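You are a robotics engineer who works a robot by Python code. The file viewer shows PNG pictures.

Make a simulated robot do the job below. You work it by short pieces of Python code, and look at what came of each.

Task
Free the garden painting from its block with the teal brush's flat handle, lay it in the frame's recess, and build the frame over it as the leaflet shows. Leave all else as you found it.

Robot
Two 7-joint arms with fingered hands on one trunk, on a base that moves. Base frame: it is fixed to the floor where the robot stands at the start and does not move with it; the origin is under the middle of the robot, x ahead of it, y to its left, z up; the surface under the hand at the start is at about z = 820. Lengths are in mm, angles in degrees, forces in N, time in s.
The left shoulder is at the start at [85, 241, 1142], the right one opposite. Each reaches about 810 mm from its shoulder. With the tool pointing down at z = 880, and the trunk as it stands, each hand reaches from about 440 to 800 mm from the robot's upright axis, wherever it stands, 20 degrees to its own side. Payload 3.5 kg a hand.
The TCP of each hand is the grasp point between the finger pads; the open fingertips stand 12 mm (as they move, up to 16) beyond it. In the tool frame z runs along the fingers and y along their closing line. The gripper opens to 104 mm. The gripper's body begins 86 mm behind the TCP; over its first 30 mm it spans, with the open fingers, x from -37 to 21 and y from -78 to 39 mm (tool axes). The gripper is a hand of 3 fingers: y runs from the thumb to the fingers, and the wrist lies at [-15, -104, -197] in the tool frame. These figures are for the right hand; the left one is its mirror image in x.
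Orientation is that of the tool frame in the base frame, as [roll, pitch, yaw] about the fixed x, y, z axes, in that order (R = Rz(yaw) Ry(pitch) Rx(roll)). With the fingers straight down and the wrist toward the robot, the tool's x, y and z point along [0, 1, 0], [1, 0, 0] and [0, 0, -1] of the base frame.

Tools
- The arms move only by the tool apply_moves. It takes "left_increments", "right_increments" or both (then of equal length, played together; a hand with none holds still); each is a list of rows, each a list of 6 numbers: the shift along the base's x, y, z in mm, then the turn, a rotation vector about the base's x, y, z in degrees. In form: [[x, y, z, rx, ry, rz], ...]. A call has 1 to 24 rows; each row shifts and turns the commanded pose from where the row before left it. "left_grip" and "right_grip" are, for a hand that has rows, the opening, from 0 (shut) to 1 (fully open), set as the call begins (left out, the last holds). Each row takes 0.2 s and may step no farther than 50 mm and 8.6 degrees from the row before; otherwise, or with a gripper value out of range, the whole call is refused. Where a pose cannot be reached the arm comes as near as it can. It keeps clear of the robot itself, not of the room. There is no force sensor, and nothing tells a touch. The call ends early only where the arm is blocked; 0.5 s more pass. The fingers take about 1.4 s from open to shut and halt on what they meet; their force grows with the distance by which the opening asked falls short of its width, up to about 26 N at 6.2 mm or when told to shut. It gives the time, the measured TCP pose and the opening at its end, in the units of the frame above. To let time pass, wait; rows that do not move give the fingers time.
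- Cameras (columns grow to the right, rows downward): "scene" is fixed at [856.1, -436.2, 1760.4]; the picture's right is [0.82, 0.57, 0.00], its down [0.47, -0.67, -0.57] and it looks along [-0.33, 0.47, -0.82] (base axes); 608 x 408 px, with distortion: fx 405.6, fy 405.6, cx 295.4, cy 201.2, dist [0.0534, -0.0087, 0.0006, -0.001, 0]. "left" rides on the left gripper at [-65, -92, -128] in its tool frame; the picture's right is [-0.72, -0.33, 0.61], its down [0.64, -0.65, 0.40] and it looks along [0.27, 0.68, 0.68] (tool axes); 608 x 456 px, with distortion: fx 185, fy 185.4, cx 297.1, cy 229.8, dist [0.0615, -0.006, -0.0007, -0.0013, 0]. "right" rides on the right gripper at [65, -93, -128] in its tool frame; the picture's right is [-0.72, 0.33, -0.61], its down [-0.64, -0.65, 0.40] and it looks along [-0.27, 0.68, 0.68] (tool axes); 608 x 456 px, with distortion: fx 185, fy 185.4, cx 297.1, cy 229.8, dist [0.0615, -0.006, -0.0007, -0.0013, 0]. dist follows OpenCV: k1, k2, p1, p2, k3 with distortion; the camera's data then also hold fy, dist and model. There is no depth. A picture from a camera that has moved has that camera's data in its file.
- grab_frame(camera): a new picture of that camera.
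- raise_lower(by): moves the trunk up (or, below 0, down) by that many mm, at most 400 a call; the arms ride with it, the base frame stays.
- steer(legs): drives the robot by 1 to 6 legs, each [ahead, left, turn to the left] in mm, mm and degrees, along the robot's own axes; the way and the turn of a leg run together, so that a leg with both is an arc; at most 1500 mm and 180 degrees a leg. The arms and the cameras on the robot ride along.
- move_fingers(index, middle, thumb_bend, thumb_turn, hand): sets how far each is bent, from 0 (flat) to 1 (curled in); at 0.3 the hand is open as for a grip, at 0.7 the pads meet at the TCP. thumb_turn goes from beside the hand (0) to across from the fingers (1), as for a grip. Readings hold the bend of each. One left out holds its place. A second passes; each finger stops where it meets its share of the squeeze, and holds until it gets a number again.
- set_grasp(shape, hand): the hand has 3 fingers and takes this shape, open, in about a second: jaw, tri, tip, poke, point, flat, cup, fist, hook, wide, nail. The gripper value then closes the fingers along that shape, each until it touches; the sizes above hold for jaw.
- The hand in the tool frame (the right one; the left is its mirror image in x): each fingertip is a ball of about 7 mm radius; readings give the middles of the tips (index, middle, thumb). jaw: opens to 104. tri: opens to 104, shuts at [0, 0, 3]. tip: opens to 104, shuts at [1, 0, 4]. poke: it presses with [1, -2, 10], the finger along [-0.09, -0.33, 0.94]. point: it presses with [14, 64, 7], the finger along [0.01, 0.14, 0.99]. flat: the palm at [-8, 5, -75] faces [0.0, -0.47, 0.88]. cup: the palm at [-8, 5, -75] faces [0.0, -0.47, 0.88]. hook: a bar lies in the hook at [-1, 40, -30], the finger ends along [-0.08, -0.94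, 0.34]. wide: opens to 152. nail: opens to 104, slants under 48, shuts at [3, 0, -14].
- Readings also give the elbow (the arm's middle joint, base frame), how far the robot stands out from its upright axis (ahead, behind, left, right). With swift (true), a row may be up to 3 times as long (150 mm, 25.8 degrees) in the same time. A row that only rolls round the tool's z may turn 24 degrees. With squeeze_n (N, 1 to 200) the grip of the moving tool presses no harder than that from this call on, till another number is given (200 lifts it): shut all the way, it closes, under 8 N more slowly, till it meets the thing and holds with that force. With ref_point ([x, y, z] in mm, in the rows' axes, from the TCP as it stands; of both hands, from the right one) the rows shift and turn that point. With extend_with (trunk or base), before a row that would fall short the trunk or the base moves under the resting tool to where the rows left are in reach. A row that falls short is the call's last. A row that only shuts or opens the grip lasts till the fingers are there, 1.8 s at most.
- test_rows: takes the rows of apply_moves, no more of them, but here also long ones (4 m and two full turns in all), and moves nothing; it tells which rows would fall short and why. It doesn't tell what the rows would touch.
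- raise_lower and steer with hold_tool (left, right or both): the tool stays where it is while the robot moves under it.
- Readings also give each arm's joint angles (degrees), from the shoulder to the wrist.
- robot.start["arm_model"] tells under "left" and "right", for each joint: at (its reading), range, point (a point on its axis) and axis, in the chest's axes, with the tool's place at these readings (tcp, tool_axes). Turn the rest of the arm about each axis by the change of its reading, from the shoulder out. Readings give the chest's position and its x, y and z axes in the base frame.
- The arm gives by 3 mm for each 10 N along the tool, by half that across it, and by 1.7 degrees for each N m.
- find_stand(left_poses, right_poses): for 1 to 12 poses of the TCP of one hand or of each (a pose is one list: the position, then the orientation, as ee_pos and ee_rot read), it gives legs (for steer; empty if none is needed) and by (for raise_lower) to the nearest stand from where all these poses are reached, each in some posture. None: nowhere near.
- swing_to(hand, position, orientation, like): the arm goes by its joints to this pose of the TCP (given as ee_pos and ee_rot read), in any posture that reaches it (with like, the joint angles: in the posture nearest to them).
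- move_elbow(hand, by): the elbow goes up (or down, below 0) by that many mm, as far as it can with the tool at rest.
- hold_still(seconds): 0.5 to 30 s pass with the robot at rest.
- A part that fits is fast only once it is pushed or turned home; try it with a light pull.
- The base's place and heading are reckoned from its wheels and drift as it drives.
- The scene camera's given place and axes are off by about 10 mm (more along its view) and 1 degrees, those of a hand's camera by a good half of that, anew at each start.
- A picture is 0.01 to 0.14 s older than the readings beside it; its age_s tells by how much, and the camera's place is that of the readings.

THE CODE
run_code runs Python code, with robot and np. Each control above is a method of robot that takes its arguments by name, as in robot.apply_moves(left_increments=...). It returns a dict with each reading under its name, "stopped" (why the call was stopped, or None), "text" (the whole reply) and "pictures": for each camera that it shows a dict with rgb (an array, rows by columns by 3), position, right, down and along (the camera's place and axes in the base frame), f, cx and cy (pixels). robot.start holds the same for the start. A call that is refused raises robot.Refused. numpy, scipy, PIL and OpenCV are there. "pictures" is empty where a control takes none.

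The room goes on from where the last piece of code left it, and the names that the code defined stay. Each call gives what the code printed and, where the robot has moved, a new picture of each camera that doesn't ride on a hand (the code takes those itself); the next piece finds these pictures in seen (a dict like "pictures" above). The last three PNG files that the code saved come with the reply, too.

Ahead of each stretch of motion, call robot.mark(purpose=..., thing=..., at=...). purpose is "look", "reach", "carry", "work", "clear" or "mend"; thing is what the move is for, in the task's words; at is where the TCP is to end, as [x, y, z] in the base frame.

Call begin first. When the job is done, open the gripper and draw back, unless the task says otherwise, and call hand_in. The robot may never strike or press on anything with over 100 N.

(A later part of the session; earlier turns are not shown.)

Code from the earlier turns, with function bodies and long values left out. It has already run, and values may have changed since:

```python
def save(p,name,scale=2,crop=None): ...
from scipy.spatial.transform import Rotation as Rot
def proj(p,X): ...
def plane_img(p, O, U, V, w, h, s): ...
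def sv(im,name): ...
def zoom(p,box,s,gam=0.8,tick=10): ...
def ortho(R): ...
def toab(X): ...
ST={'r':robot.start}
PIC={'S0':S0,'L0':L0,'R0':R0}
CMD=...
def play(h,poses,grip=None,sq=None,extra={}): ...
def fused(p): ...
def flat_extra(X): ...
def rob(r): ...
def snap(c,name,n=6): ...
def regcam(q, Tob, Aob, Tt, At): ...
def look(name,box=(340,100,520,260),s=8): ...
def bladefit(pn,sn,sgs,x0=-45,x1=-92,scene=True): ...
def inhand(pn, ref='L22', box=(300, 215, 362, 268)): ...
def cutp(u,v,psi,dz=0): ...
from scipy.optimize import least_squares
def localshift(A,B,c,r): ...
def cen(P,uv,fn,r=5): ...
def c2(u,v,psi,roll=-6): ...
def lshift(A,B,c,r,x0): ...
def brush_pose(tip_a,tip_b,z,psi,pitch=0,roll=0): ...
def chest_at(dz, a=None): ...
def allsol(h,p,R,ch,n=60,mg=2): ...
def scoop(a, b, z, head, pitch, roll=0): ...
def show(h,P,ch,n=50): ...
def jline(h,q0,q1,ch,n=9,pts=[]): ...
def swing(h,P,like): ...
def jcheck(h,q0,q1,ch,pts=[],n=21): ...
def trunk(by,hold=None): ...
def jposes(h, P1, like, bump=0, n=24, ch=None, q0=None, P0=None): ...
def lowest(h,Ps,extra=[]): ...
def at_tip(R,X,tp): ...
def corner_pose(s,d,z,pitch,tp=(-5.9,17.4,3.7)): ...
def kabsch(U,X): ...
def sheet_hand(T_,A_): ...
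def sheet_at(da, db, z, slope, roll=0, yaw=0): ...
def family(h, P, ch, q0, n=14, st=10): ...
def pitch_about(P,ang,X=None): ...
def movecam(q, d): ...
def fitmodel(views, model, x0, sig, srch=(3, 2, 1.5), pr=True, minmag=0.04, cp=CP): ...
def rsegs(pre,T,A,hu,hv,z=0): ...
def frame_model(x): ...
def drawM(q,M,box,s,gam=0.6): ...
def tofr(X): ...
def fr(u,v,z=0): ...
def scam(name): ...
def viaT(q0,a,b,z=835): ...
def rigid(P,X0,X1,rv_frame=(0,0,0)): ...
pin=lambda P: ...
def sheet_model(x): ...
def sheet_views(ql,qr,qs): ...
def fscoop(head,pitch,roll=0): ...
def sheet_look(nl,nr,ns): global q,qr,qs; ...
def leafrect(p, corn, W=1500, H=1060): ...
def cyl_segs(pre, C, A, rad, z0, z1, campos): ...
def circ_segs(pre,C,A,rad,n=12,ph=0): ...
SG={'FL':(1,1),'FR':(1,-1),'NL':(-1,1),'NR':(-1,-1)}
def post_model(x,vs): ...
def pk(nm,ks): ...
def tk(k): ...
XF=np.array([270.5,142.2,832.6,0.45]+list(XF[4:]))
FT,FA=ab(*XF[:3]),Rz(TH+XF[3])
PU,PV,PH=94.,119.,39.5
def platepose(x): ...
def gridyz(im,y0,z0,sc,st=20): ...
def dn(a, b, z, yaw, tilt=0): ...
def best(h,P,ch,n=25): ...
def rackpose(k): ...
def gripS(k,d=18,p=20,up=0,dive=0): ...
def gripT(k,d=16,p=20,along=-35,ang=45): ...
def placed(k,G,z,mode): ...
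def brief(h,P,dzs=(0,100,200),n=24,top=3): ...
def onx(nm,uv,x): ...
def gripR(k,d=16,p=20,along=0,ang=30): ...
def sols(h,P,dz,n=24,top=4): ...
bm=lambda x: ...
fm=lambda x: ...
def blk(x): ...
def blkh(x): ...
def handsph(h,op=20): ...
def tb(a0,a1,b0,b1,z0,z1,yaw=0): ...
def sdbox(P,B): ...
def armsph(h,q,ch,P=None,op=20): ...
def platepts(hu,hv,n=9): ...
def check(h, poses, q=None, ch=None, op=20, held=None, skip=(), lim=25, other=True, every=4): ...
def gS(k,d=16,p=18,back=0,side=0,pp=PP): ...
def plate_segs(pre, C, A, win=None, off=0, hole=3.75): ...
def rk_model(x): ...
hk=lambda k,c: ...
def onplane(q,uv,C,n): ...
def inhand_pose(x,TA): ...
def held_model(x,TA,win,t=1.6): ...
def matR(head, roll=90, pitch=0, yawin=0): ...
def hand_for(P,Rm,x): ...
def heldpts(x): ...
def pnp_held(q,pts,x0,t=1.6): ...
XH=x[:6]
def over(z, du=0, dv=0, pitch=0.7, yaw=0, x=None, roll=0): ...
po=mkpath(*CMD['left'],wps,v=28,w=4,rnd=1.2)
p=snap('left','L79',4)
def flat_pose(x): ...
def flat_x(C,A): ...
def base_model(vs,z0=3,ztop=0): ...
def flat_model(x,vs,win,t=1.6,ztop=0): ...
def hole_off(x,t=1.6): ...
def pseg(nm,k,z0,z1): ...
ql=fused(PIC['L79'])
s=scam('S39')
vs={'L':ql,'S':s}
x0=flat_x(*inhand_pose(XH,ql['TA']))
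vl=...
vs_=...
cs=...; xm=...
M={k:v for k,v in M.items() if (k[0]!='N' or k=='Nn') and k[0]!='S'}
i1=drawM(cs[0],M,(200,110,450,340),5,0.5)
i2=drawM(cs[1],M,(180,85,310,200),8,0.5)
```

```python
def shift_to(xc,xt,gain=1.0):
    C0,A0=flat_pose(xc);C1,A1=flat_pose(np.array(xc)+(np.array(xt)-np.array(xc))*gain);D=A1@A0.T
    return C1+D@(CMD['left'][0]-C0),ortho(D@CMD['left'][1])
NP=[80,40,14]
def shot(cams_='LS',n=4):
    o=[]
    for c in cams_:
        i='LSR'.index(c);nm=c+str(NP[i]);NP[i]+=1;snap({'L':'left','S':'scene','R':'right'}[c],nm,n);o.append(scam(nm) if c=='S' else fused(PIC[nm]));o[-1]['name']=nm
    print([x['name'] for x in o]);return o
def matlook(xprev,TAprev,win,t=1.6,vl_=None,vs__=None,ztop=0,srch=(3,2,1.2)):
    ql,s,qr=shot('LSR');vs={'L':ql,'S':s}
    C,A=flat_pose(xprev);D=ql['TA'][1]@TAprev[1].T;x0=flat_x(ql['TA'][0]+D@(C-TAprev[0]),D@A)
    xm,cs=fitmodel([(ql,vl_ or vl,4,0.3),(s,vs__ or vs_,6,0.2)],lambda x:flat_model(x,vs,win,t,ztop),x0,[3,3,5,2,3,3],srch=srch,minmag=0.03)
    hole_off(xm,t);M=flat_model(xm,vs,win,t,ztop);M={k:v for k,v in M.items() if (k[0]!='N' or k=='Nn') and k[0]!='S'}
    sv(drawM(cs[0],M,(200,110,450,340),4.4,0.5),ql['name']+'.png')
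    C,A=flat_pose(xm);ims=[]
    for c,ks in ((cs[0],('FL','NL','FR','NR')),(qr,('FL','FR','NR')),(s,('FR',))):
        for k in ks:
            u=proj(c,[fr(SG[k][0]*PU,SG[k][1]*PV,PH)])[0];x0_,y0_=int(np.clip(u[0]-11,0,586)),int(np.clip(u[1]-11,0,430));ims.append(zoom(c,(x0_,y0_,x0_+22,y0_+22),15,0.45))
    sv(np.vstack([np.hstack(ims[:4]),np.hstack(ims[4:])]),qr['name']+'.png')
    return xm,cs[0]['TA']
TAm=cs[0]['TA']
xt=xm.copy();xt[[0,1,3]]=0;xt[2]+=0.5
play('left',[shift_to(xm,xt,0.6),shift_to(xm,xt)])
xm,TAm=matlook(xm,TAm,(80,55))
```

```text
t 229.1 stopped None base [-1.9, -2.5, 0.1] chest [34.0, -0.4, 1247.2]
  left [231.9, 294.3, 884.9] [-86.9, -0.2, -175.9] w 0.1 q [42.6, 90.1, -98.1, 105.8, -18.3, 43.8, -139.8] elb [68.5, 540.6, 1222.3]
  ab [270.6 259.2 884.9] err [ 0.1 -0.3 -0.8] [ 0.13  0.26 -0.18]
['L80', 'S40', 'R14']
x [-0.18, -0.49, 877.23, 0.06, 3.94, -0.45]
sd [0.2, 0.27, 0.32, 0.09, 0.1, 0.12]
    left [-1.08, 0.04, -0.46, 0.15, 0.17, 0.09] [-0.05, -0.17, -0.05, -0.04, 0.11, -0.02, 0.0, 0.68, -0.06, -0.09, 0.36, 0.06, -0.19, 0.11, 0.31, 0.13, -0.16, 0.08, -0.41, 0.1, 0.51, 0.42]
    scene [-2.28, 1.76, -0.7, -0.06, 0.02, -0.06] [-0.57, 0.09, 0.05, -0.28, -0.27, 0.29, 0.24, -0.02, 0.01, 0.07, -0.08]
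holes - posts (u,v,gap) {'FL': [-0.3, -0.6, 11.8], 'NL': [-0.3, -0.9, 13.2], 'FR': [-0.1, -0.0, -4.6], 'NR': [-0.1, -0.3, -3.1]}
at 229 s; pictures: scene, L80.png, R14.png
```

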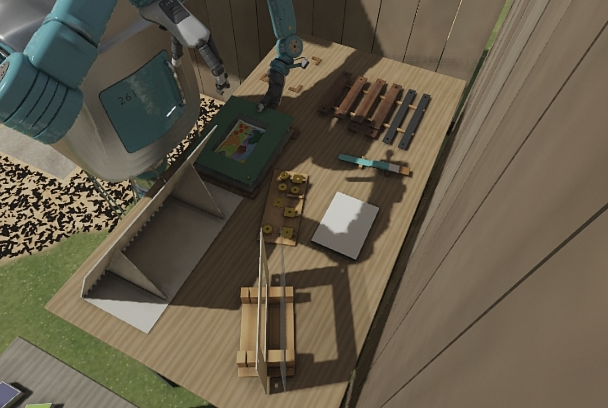

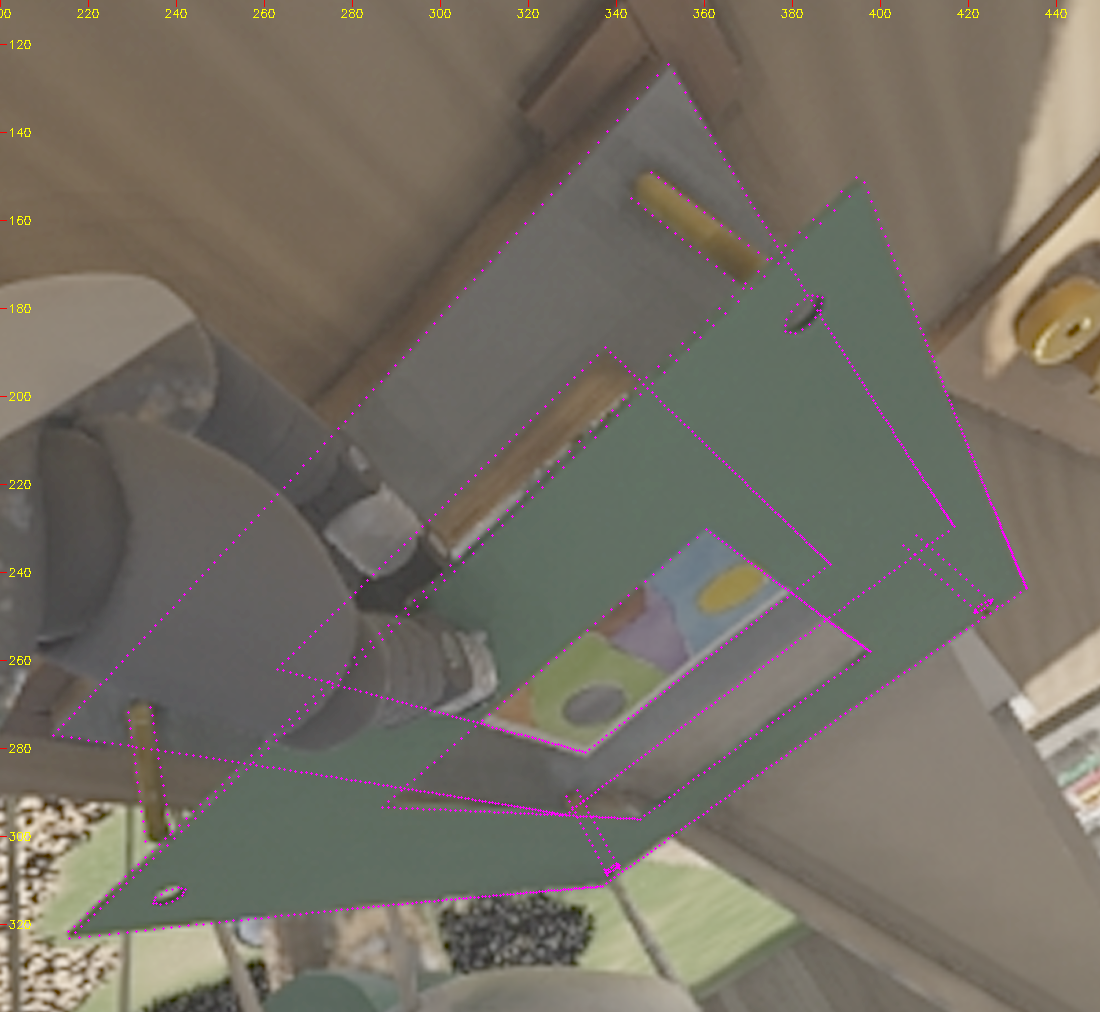

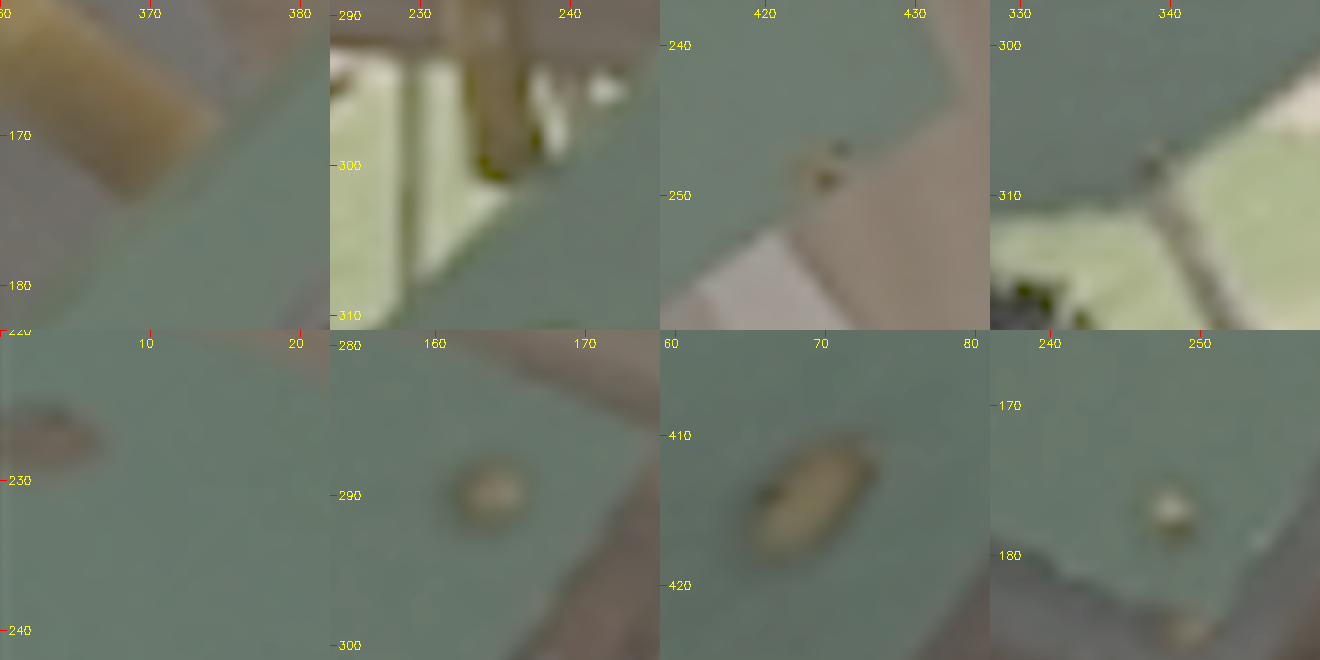

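```python
P=CMD['left'];tg=(P[0]+FA@np.array([0.3,0.7,-16.5]),P[1])
play('left',[(P[0]+(tg[0]-P[0])*f,P[1]) for f in (0.25,0.5,0.72,0.88,1)])
vl2=[('Nn',0.02,0.38),('Nn',0.8,0.98),('t',0.02,0.6),('b',0.02,0.98),('f',0.05,0.95),('wn',0.05,0.35),('wb',0.05,0.95),('wt',0.05,0.95),('oL',0.6,0.98),('oF',0.9,0.99)]+pseg('L','FL',3,14)+pseg('L','NL',8,16)
xm,TAm=matlook(xm,TAm,(80,55),vl_=vl2,srch=(5,3,1.5))
```

```text
t 230.5 stopped None base [-1.9, -2.5, 0.1] chest [33.7, -0.5, 1247.3]
  left [231.8, 295.4, 872.4] [-87.0, -0.3, -175.8] w 0.1 q [41.7, 87.8, -98.5, 103.1, -17.2, 43.8, -141.4] elb [74.1, 540.6, 1208.4]
  ab [270.7 260.3 872.4] err [-0.2  0.1  3.2] [ 0.24  0.35 -0.08]
['L81', 'S41', 'R15']
x [0.35, -0.11, 861.66, -0.35, 4.68, -4.75]
sd [0.22, 0.29, 0.34, 0.09, 0.1, 0.12]
    left [-0.3, -0.58, -0.77, 0.06, 0.03, 0.03] [-0.08, -0.15, -0.06, 0.03, -0.02, 0.09, -0.09, 0.13, 0.01, -0.02, 0.1, 0.24, -0.05, 0.56]
    scene [0.51, -0.6, -0.08, -0.01, -0.02, 0.03] [-1.14, 0.07, 0.09, 0.04, 0.06, 0.21, -0.06, -0.39, -0.33, 0.17, 0.1]
holes - posts (u,v,gap) {'FL': [0.7, -0.4, -9.3], 'NL': [1.3, -0.5, 6.2], 'FR': [-0.8, 0.4, -28.7], 'NR': [-0.1, 0.3, -13.2]}
at 231 s; pictures: scene, L81.png, R15.png
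```

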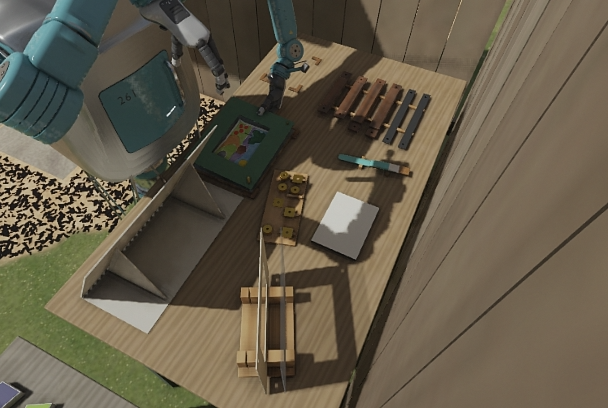

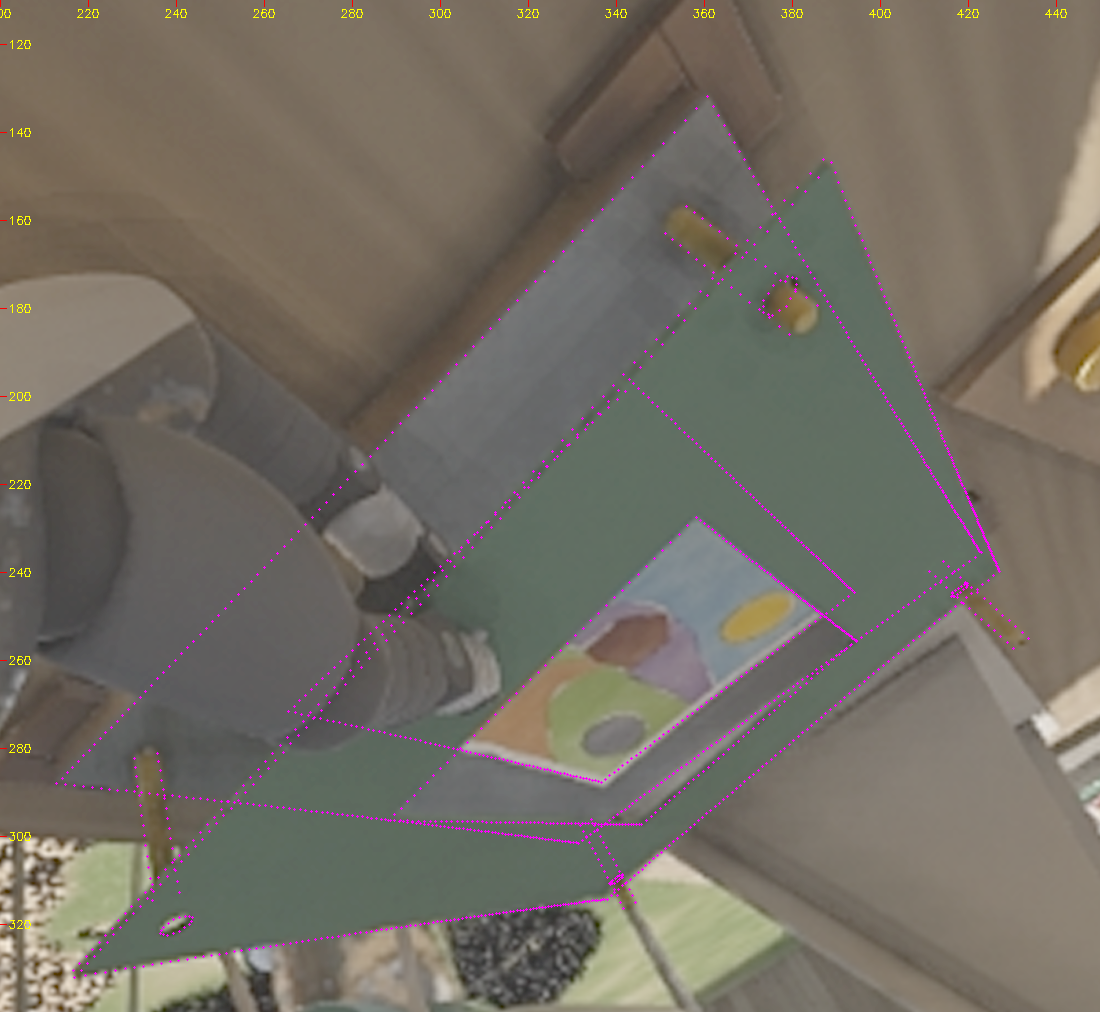

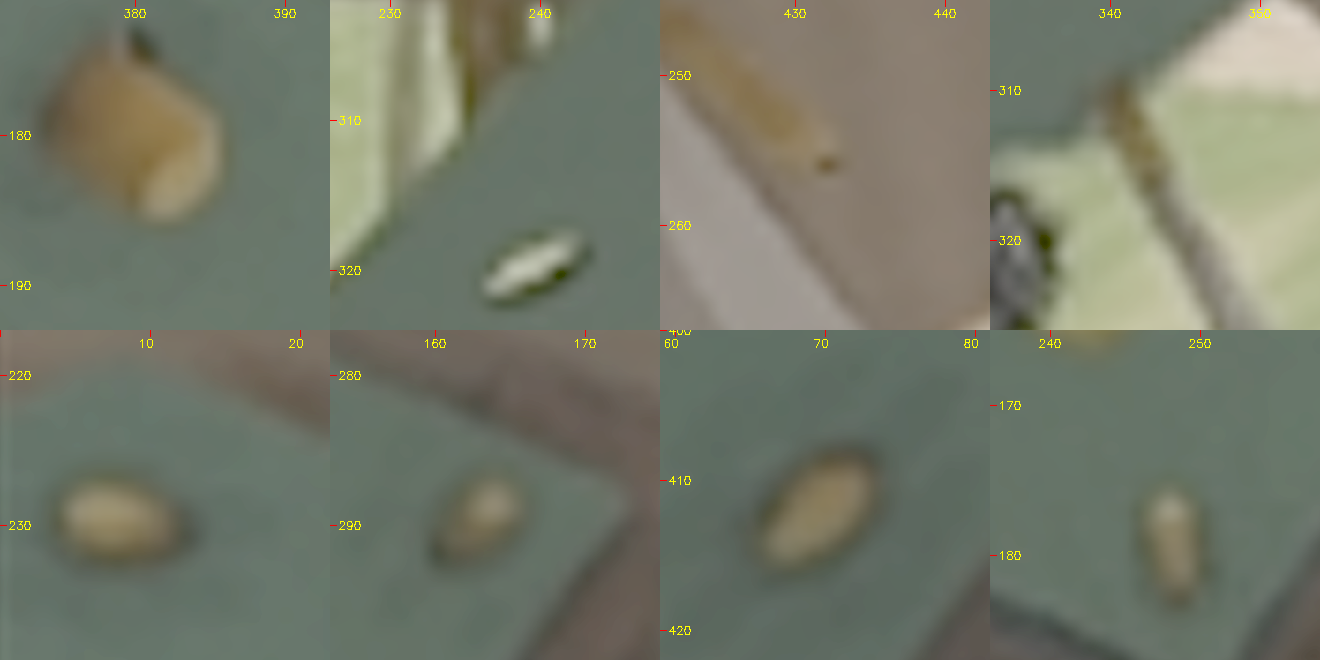

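```python
print(ST['r']['left_fingertips'])
xt=xm.copy();xt[[0,1,3]]=0;xt[5]=-0.5;xt[2]+=0.5
play('left',[shift_to(xm,xt,f) for f in (0.3,0.6,0.85,1)]);print(ST['r']['left_fingertips'])
xm,TAm=matlook(xm,TAm,(80,55),vl_=vl2,srch=(6,3,1.5))
```

```text
[[-4.4, 4.9, 3.6], [10.5, 4.1, 2.5], [-0.5, -5.3, 2.7]]
t 231.6 stopped None base [-1.9, -2.5, 0.1] chest [33.8, -0.7, 1247.3]
  left [230.7, 293.5, 872.6] [-87.8, 3.7, -175.7] w 0.1 q [40.6, 88.7, -98.5, 104.6, -14.6, 41.0, -147.6] elb [68.7, 540.0, 1212.7]
  ab [269.3 258.5 872.6] err [-0.6 -1.7  2.9] [0.76 0.54 0.07]
[[-4.4, 4.9, 3.6], [10.5, 4.1, 2.5], [-0.5, -5.3, 2.7]]
['L82', 'S42', 'R16']
x [-0.86, -0.29, 859.39, 0.05, 5.91, -1.81]
sd [0.23, 0.26, 0.32, 0.09, 0.1, 0.12]
    left [-0.54, 0.6, -1.57, 0.06, 0.12, -0.01] [-0.0, -0.14, -0.1, 0.01, -0.03, 0.26, -0.07, 0.95, -0.06, -0.13, 0.04, -0.11, -0.17, -0.19]
    scene [0.51, -0.77, -0.1, 0.05, -0.04, 0.08] [-0.24, 0.06, -0.01, 0.15, -0.0, 0.03, 0.3, -0.37, -0.43, 0.14, 0.02]
holes - posts (u,v,gap) {'FL': [-1.0, -0.5, -4.2], 'NL': [-0.9, -1.2, 1.7], 'FR': [-0.8, 0.8, -28.7], 'NR': [-0.7, 0.0, -22.8]}
at 232 s; pictures: scene, L82.png, R16.png
```

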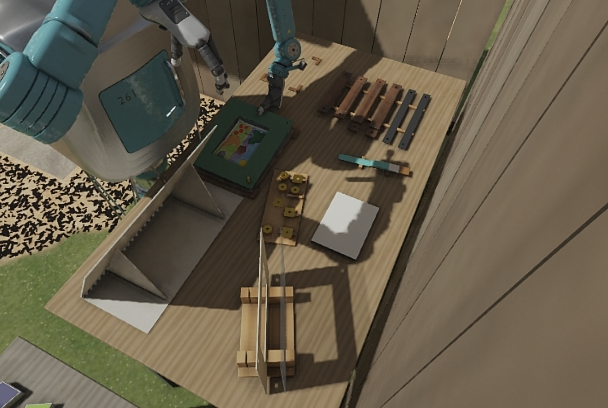

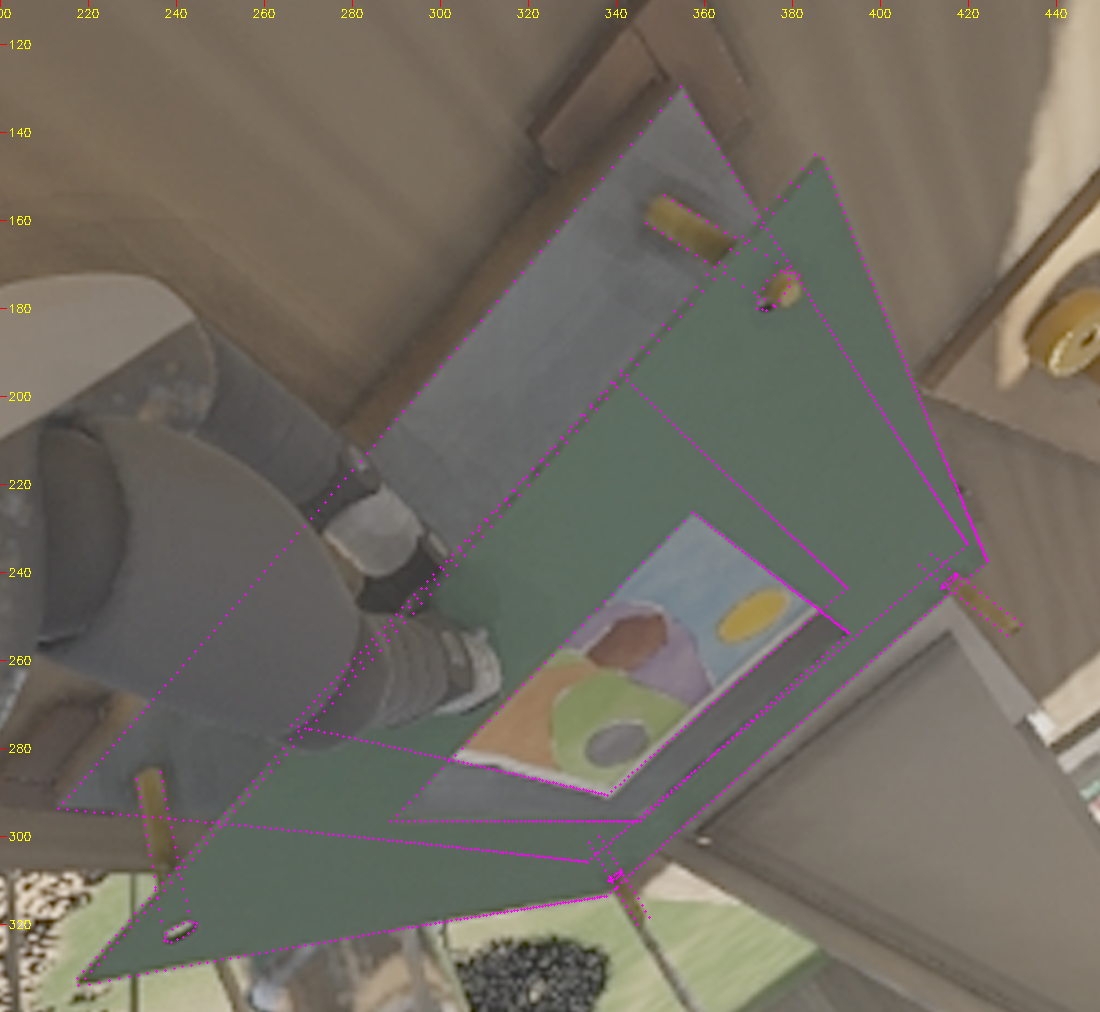

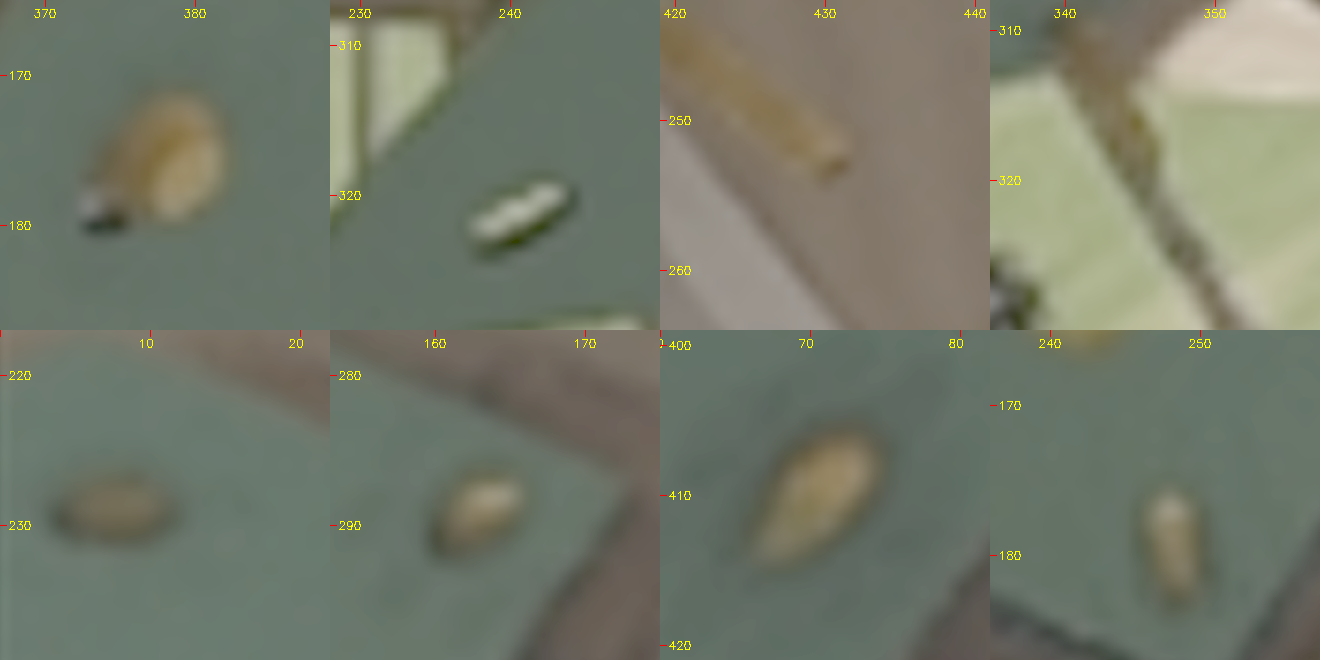

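```python
out=[]
for sn,ln in (('S37','L77'),('S36','L74')):
    s=scam(sn);T,A=fused(PIC[ln])['TA'];print('view',np.round(A.T@(T-s['position'])/np.linalg.norm(T-s['position']),2))
    im=plane_img(s,T+A@np.array([11,-70,-140]),A[:,1],A[:,2],150,170,5);im=np.ascontiguousarray((255*(im/255.)**0.55).astype(np.uint8));out.append(gridyz(im,-70,-140,5,10))
sv(np.hstack(out),'f.png')
sv(zoom(scam('S42'),(240,60,320,135),12,0.5),'g.png')
```

```text
view [-0.87  0.16 -0.46]
view [-0.86  0.23 -0.45]
at 232 s; pictures: f.png, g.png
```

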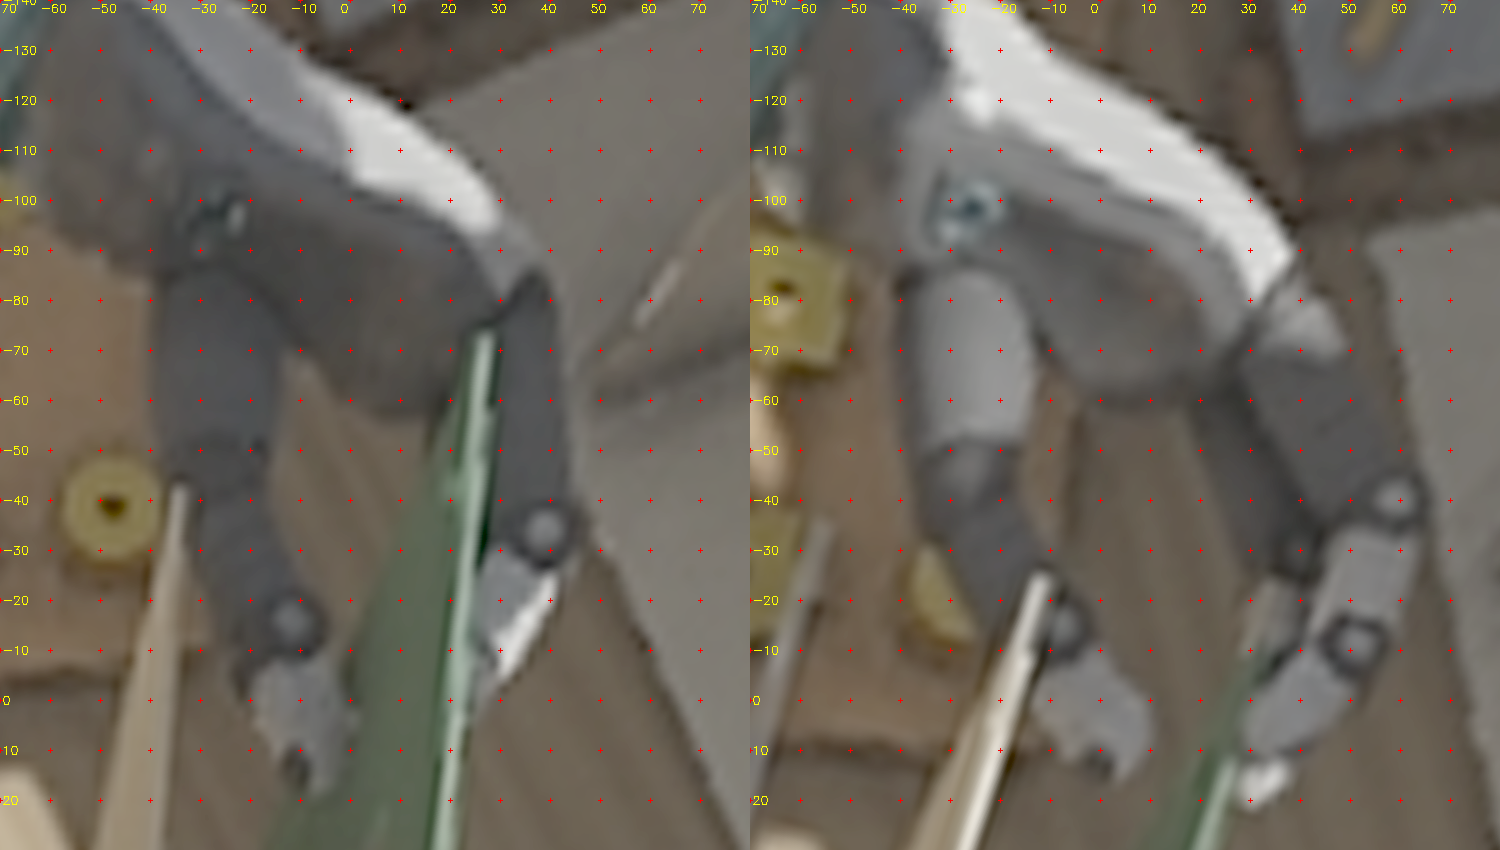

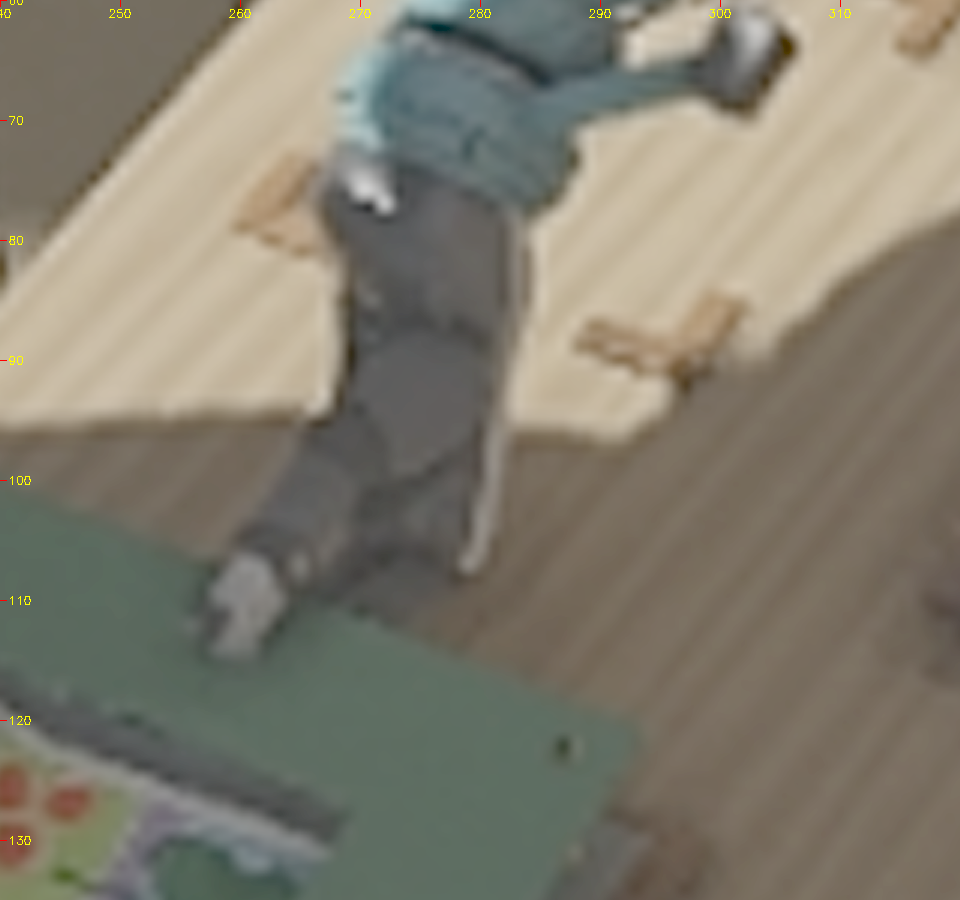

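```python
def about(P,X,rvf,d=(0,0,0)):
    D=Rot.from_rotvec(np.radians(FA@np.array(rvf,float))).as_matrix();return X+D@(P[0]-X)+FA@np.array(d,float),ortho(D@P[1])
P=CMD['left'];X=P[0]+P[1]@np.array([0,0,3.])
# about +u the far (right) end goes down; about -v the near side goes down
po=[about(P,X,(3,-0.5,0),(0.5,0.5,0.8)),about(P,X,(6,-1,0),(0.9,0.9,0.5)),about(P,X,(9,-1.5,0),(0.9,1.0,-1)),about(P,X,(12,-1.5,0),(0.9,1.0,-3))]
print(np.round(toab(po[-1][1].T),2))
play('left',po);print(ST['r']['left_fingertips'])
ql,s,qr=shot('LSR');sv(zoom(ql,(200,110,450,370),4.2,0.5),'h.png');sv(np.hstack([zoom(s,(180,85,310,200),6,0.6),zoom(qr,(0,205,200,456),6,0.6)[:690,:0]]),'i.png')
```

```text
[[-0.99  0.08 -0.08]
 [ 0.1   0.15 -0.98]
 [-0.07 -0.98 -0.16]]
t 232.8 stopped None base [-1.9, -2.5, 0.1] chest [34.0, -0.6, 1247.2]
  left [232.4, 294.8, 870.4] [-99.1, 4.7, -176.7] w 0.1 q [41.1, 93.5, -95.1, 114.3, -34.9, 29.5, -128.4] elb [58.3, 544.5, 1232.6]
  ab [271.2 259.6 870.4] err [ 0.4 -1.6  3.1] [-0.09  0.12 -0.02]
[[-5.2, 5.9, 3.3], [10.0, 5.6, 5.1], [0.2, -4.6, 3.3]]
['L83', 'S43', 'R17']
at 233 s; pictures: scene, h.png, i.png
```

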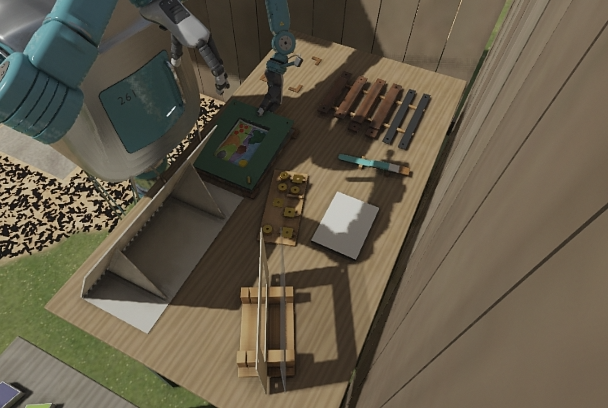

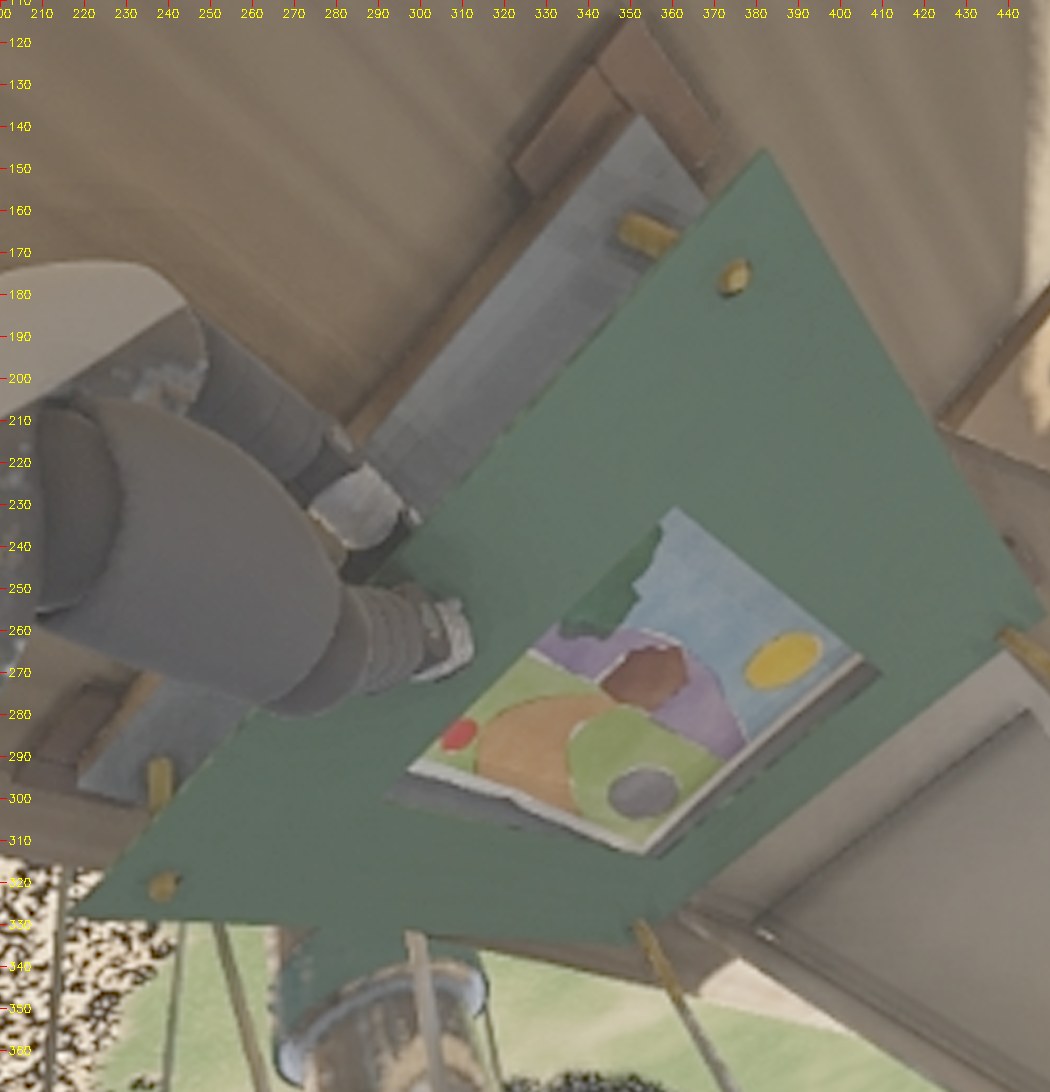

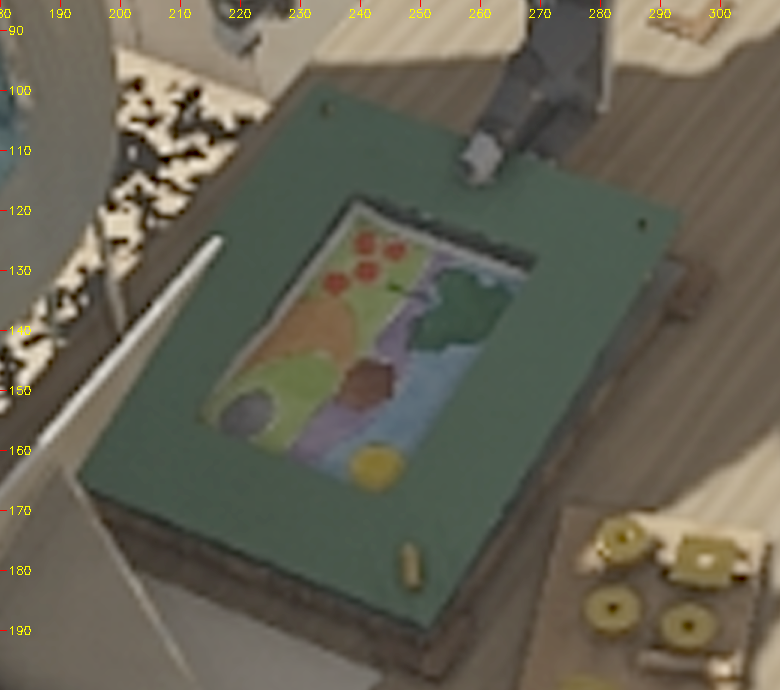

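```python
P=CMD['left'];X=P[0]+P[1]@np.array([0,0,3.])
play('left',[about(P,X,(3,1,0),(0,0.3,-1.5)),about(P,X,(7,2.5,0),(0,0.6,-4)),about(P,X,(11,4,0),(0,1,-6.5))]);print(ST['r']['left_fingertips'])
z0=ST['r']['left_ee_pos'][2];print(z0)
robot.mark(purpose='clear',thing='green mat',at=[float(x) for x in fr(0,175,50)])
P=CMD['left'];X=P[0]+P[1]@np.array([0,0,3.]);dz=863.5-z0
po=[about(P,X,(2,0,0),(0,3,dz)),about(P,X,(5,0,0),(0,8,dz-2)),about(P,X,(8,0,0),(0,13,dz-7)),about(P,X,(10,0,0),(0,18,dz-10)),about(P,X,(11,0,0),(0,25,dz-10)),about(P,X,(11,0,0),(0,36,dz-5)),about(P,X,(11,0,0),(0,48,dz+12))]
play('left',po,grip=0.06)
ql,s,qr=shot('LSR');sv(zoom(ql,(200,110,520,400),3.6,0.5),'j.png');sv(zoom(qr,(0,205,200,456),4.5,0.6),'k.png')
```

```text
t 233.8 stopped None base [-1.9, -2.5, 0.1] chest [35.4, -0.5, 1246.5]
  left [232.7, 295.1, 862.0] [-109.7, -0.2, -177.2] w 0.1 q [38.8, 94.4, -87.8, 121.0, -68.5, 29.8, -90.7] elb [55.8, 545.7, 1238.8]
  ab [271.5 259.8 862. ] err [ 0.7 -2.2  0.6] [-0.09  0.   -0.09]
[[-6.0, 5.9, 3.7], [10.1, 7.2, 3.8], [0.0, -4.5, 2.4]]
862.0
t 235.7 stopped None base [-1.9, -2.5, 0.1] chest [35.4, -0.5, 1246.0]
  left [224.4, 342.6, 877.4] [-120.9, -1.4, -176.9] w 7.7 q [44.7, 101.9, -88.5, 125.4, -83.5, 37.2, -76.6] elb [31.2, 542.8, 1271.7]
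  ab [269.9 308.  877.4] err [-0.6 -1.8  2. ] [0.18 0.12 0.07]
['L84', 'S44', 'R18']
at 236 s; pictures: scene, j.png, k.png
```

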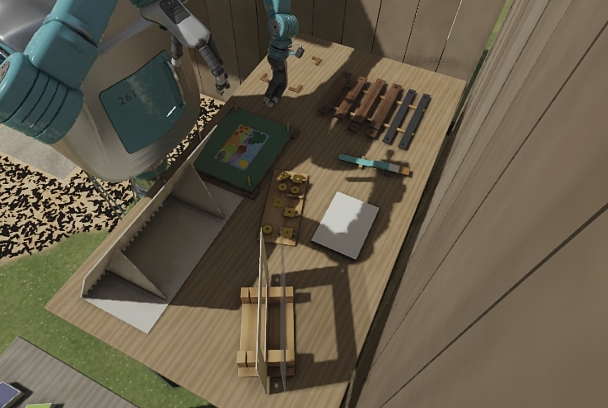

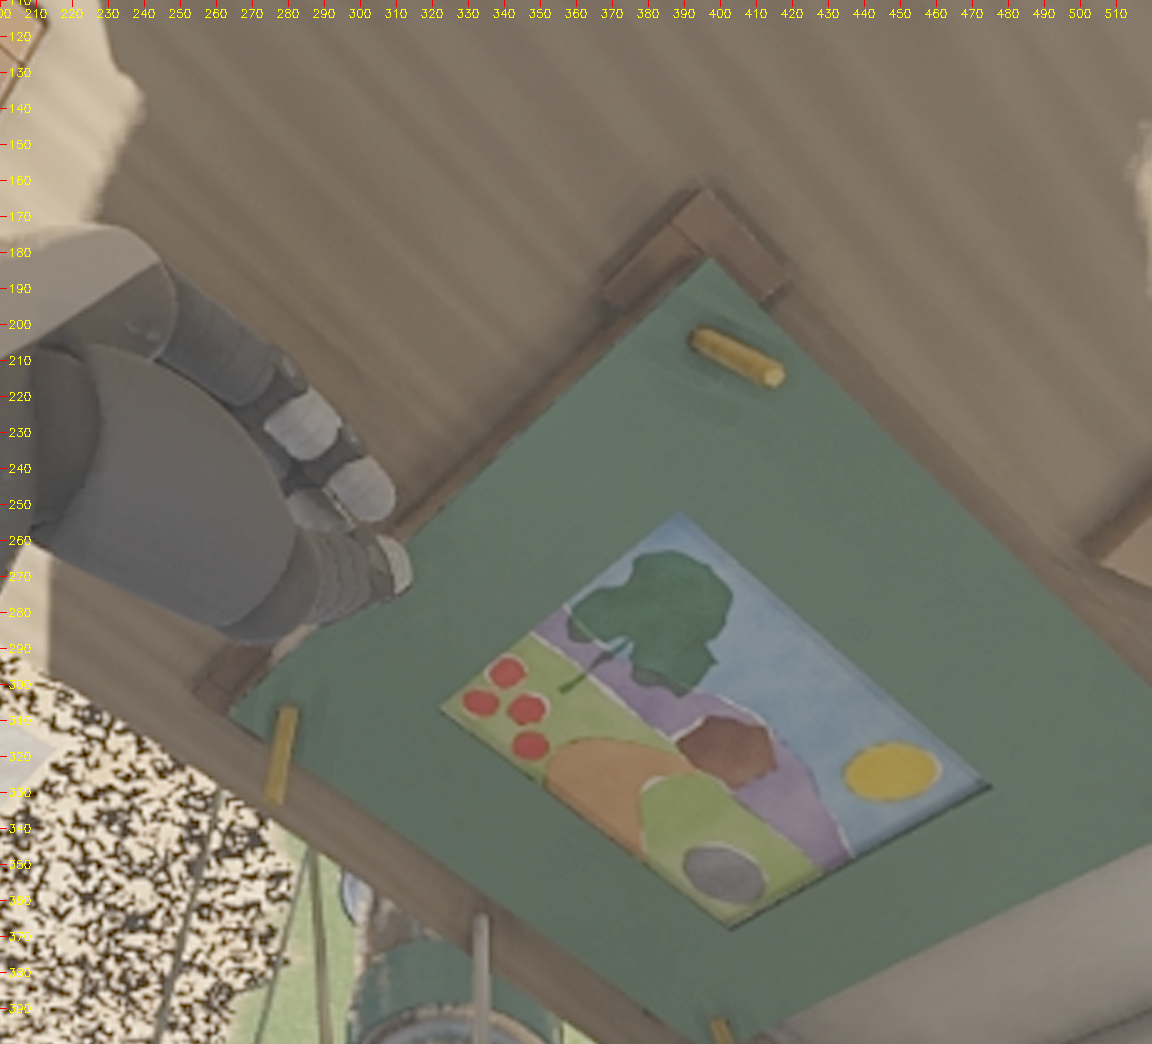

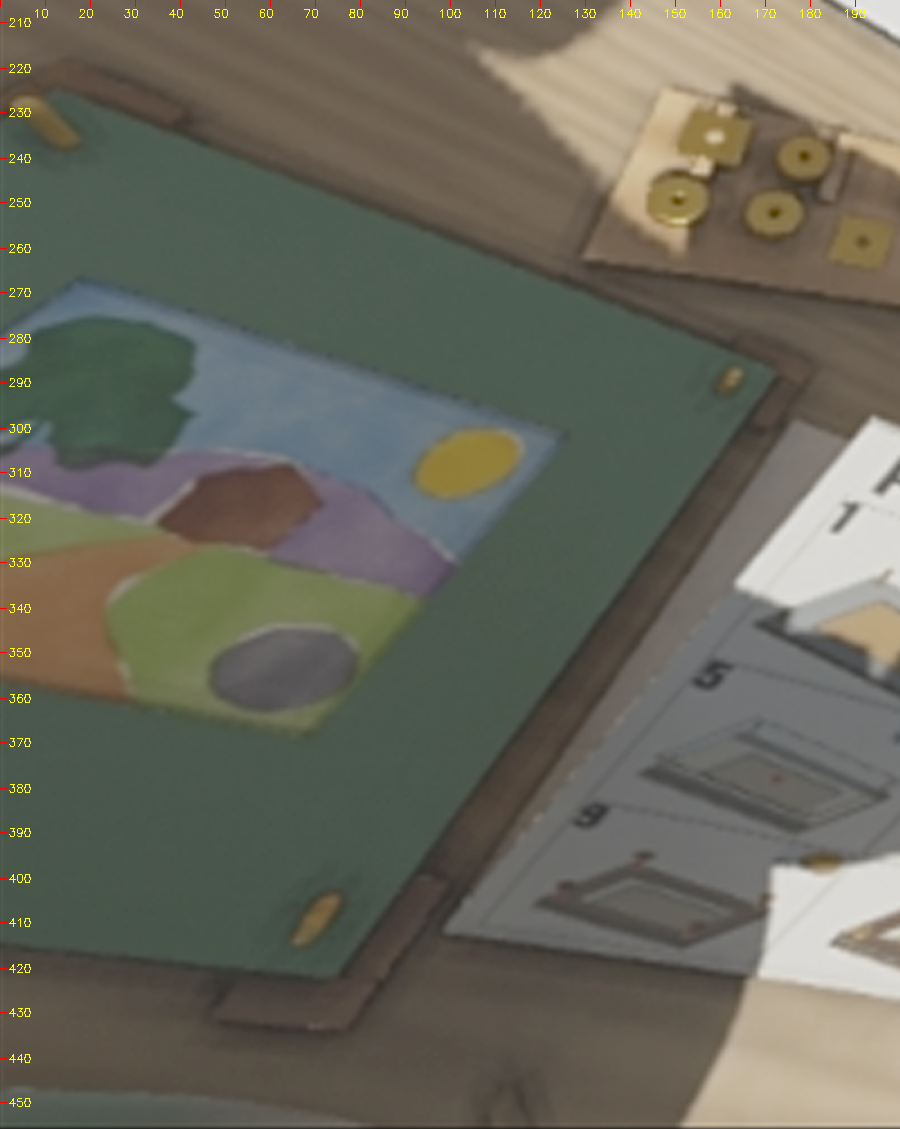

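```python
vs={'L':ql,'S':s,'R':qr}
vl3=[('n',0.02,0.45),('n',0.8,0.98),('b',0.02,0.75),('t',0.05,0.9),('wn',0.05,0.95),('wb',0.05,0.95),('wt',0.05,0.95),('f',0.2,0.9)]+pseg('L','FL',7,37)+pseg('L','NL',7,30)
vr3=[('b',0.05,0.95),('f',0.05,0.95),('wb',0.05,0.95),('wf',0.05,0.95)]+pseg('R','FL',7,37)+pseg('R','NR',7,37)
vs3=[('t',0.03,0.45),('b',0.03,0.97),('f',0.03,0.75),('n',0.03,0.95),('wt',0.1,0.9),('wn',0.1,0.9),('wb',0.15,0.9),('wf',0.1,0.9)]
xg,cs=fitmodel([(ql,vl3,4,0.3),(s,vs3,6,0.2)],lambda x:flat_model(x,vs,(80,55)),[0,0,833.6,0,0,0],[2,2,4,1,2,2],srch=(3,2,1.2),minmag=0.03)
hole_off(xg)
M=flat_model(xg,vs,(80,55));M={k:v for k,v in M.items() if k[0] not in 'NSRor'}
sv(np.hstack([drawM(cs[0],M,(370,170,430,230),11,0.5),drawM(cs[0],M,(250,285,310,345),11,0.5)]),'l.png')
```

```text
x [-0.06, 0.05, 834.67, 0.11, 0.1, -0.05]
sd [0.21, 0.33, 0.8, 0.1, 0.1, 0.13]
    left [-0.53, -0.5, -0.01, -0.0, 0.06, -0.05] [0.1, -0.27, 0.01, -0.05, -0.05, -0.03, 0.81, 0.02, 0.1, 0.01, 0.06, -0.13]
    scene [-0.65, 0.36, -0.22, -0.02, 0.01, 0.03] [-0.18, 0.05, 0.19, -0.07, 0.55, 0.4, -0.43, -0.32]
holes - posts (u,v,gap) {'FL': [-0.3, 0.2, -38.1], 'NL': [-0.3, -0.1, -37.9], 'FR': [0.2, 0.2, -38.5], 'NR': [0.2, -0.1, -38.4]}
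at 236 s; pictures: l.png
```

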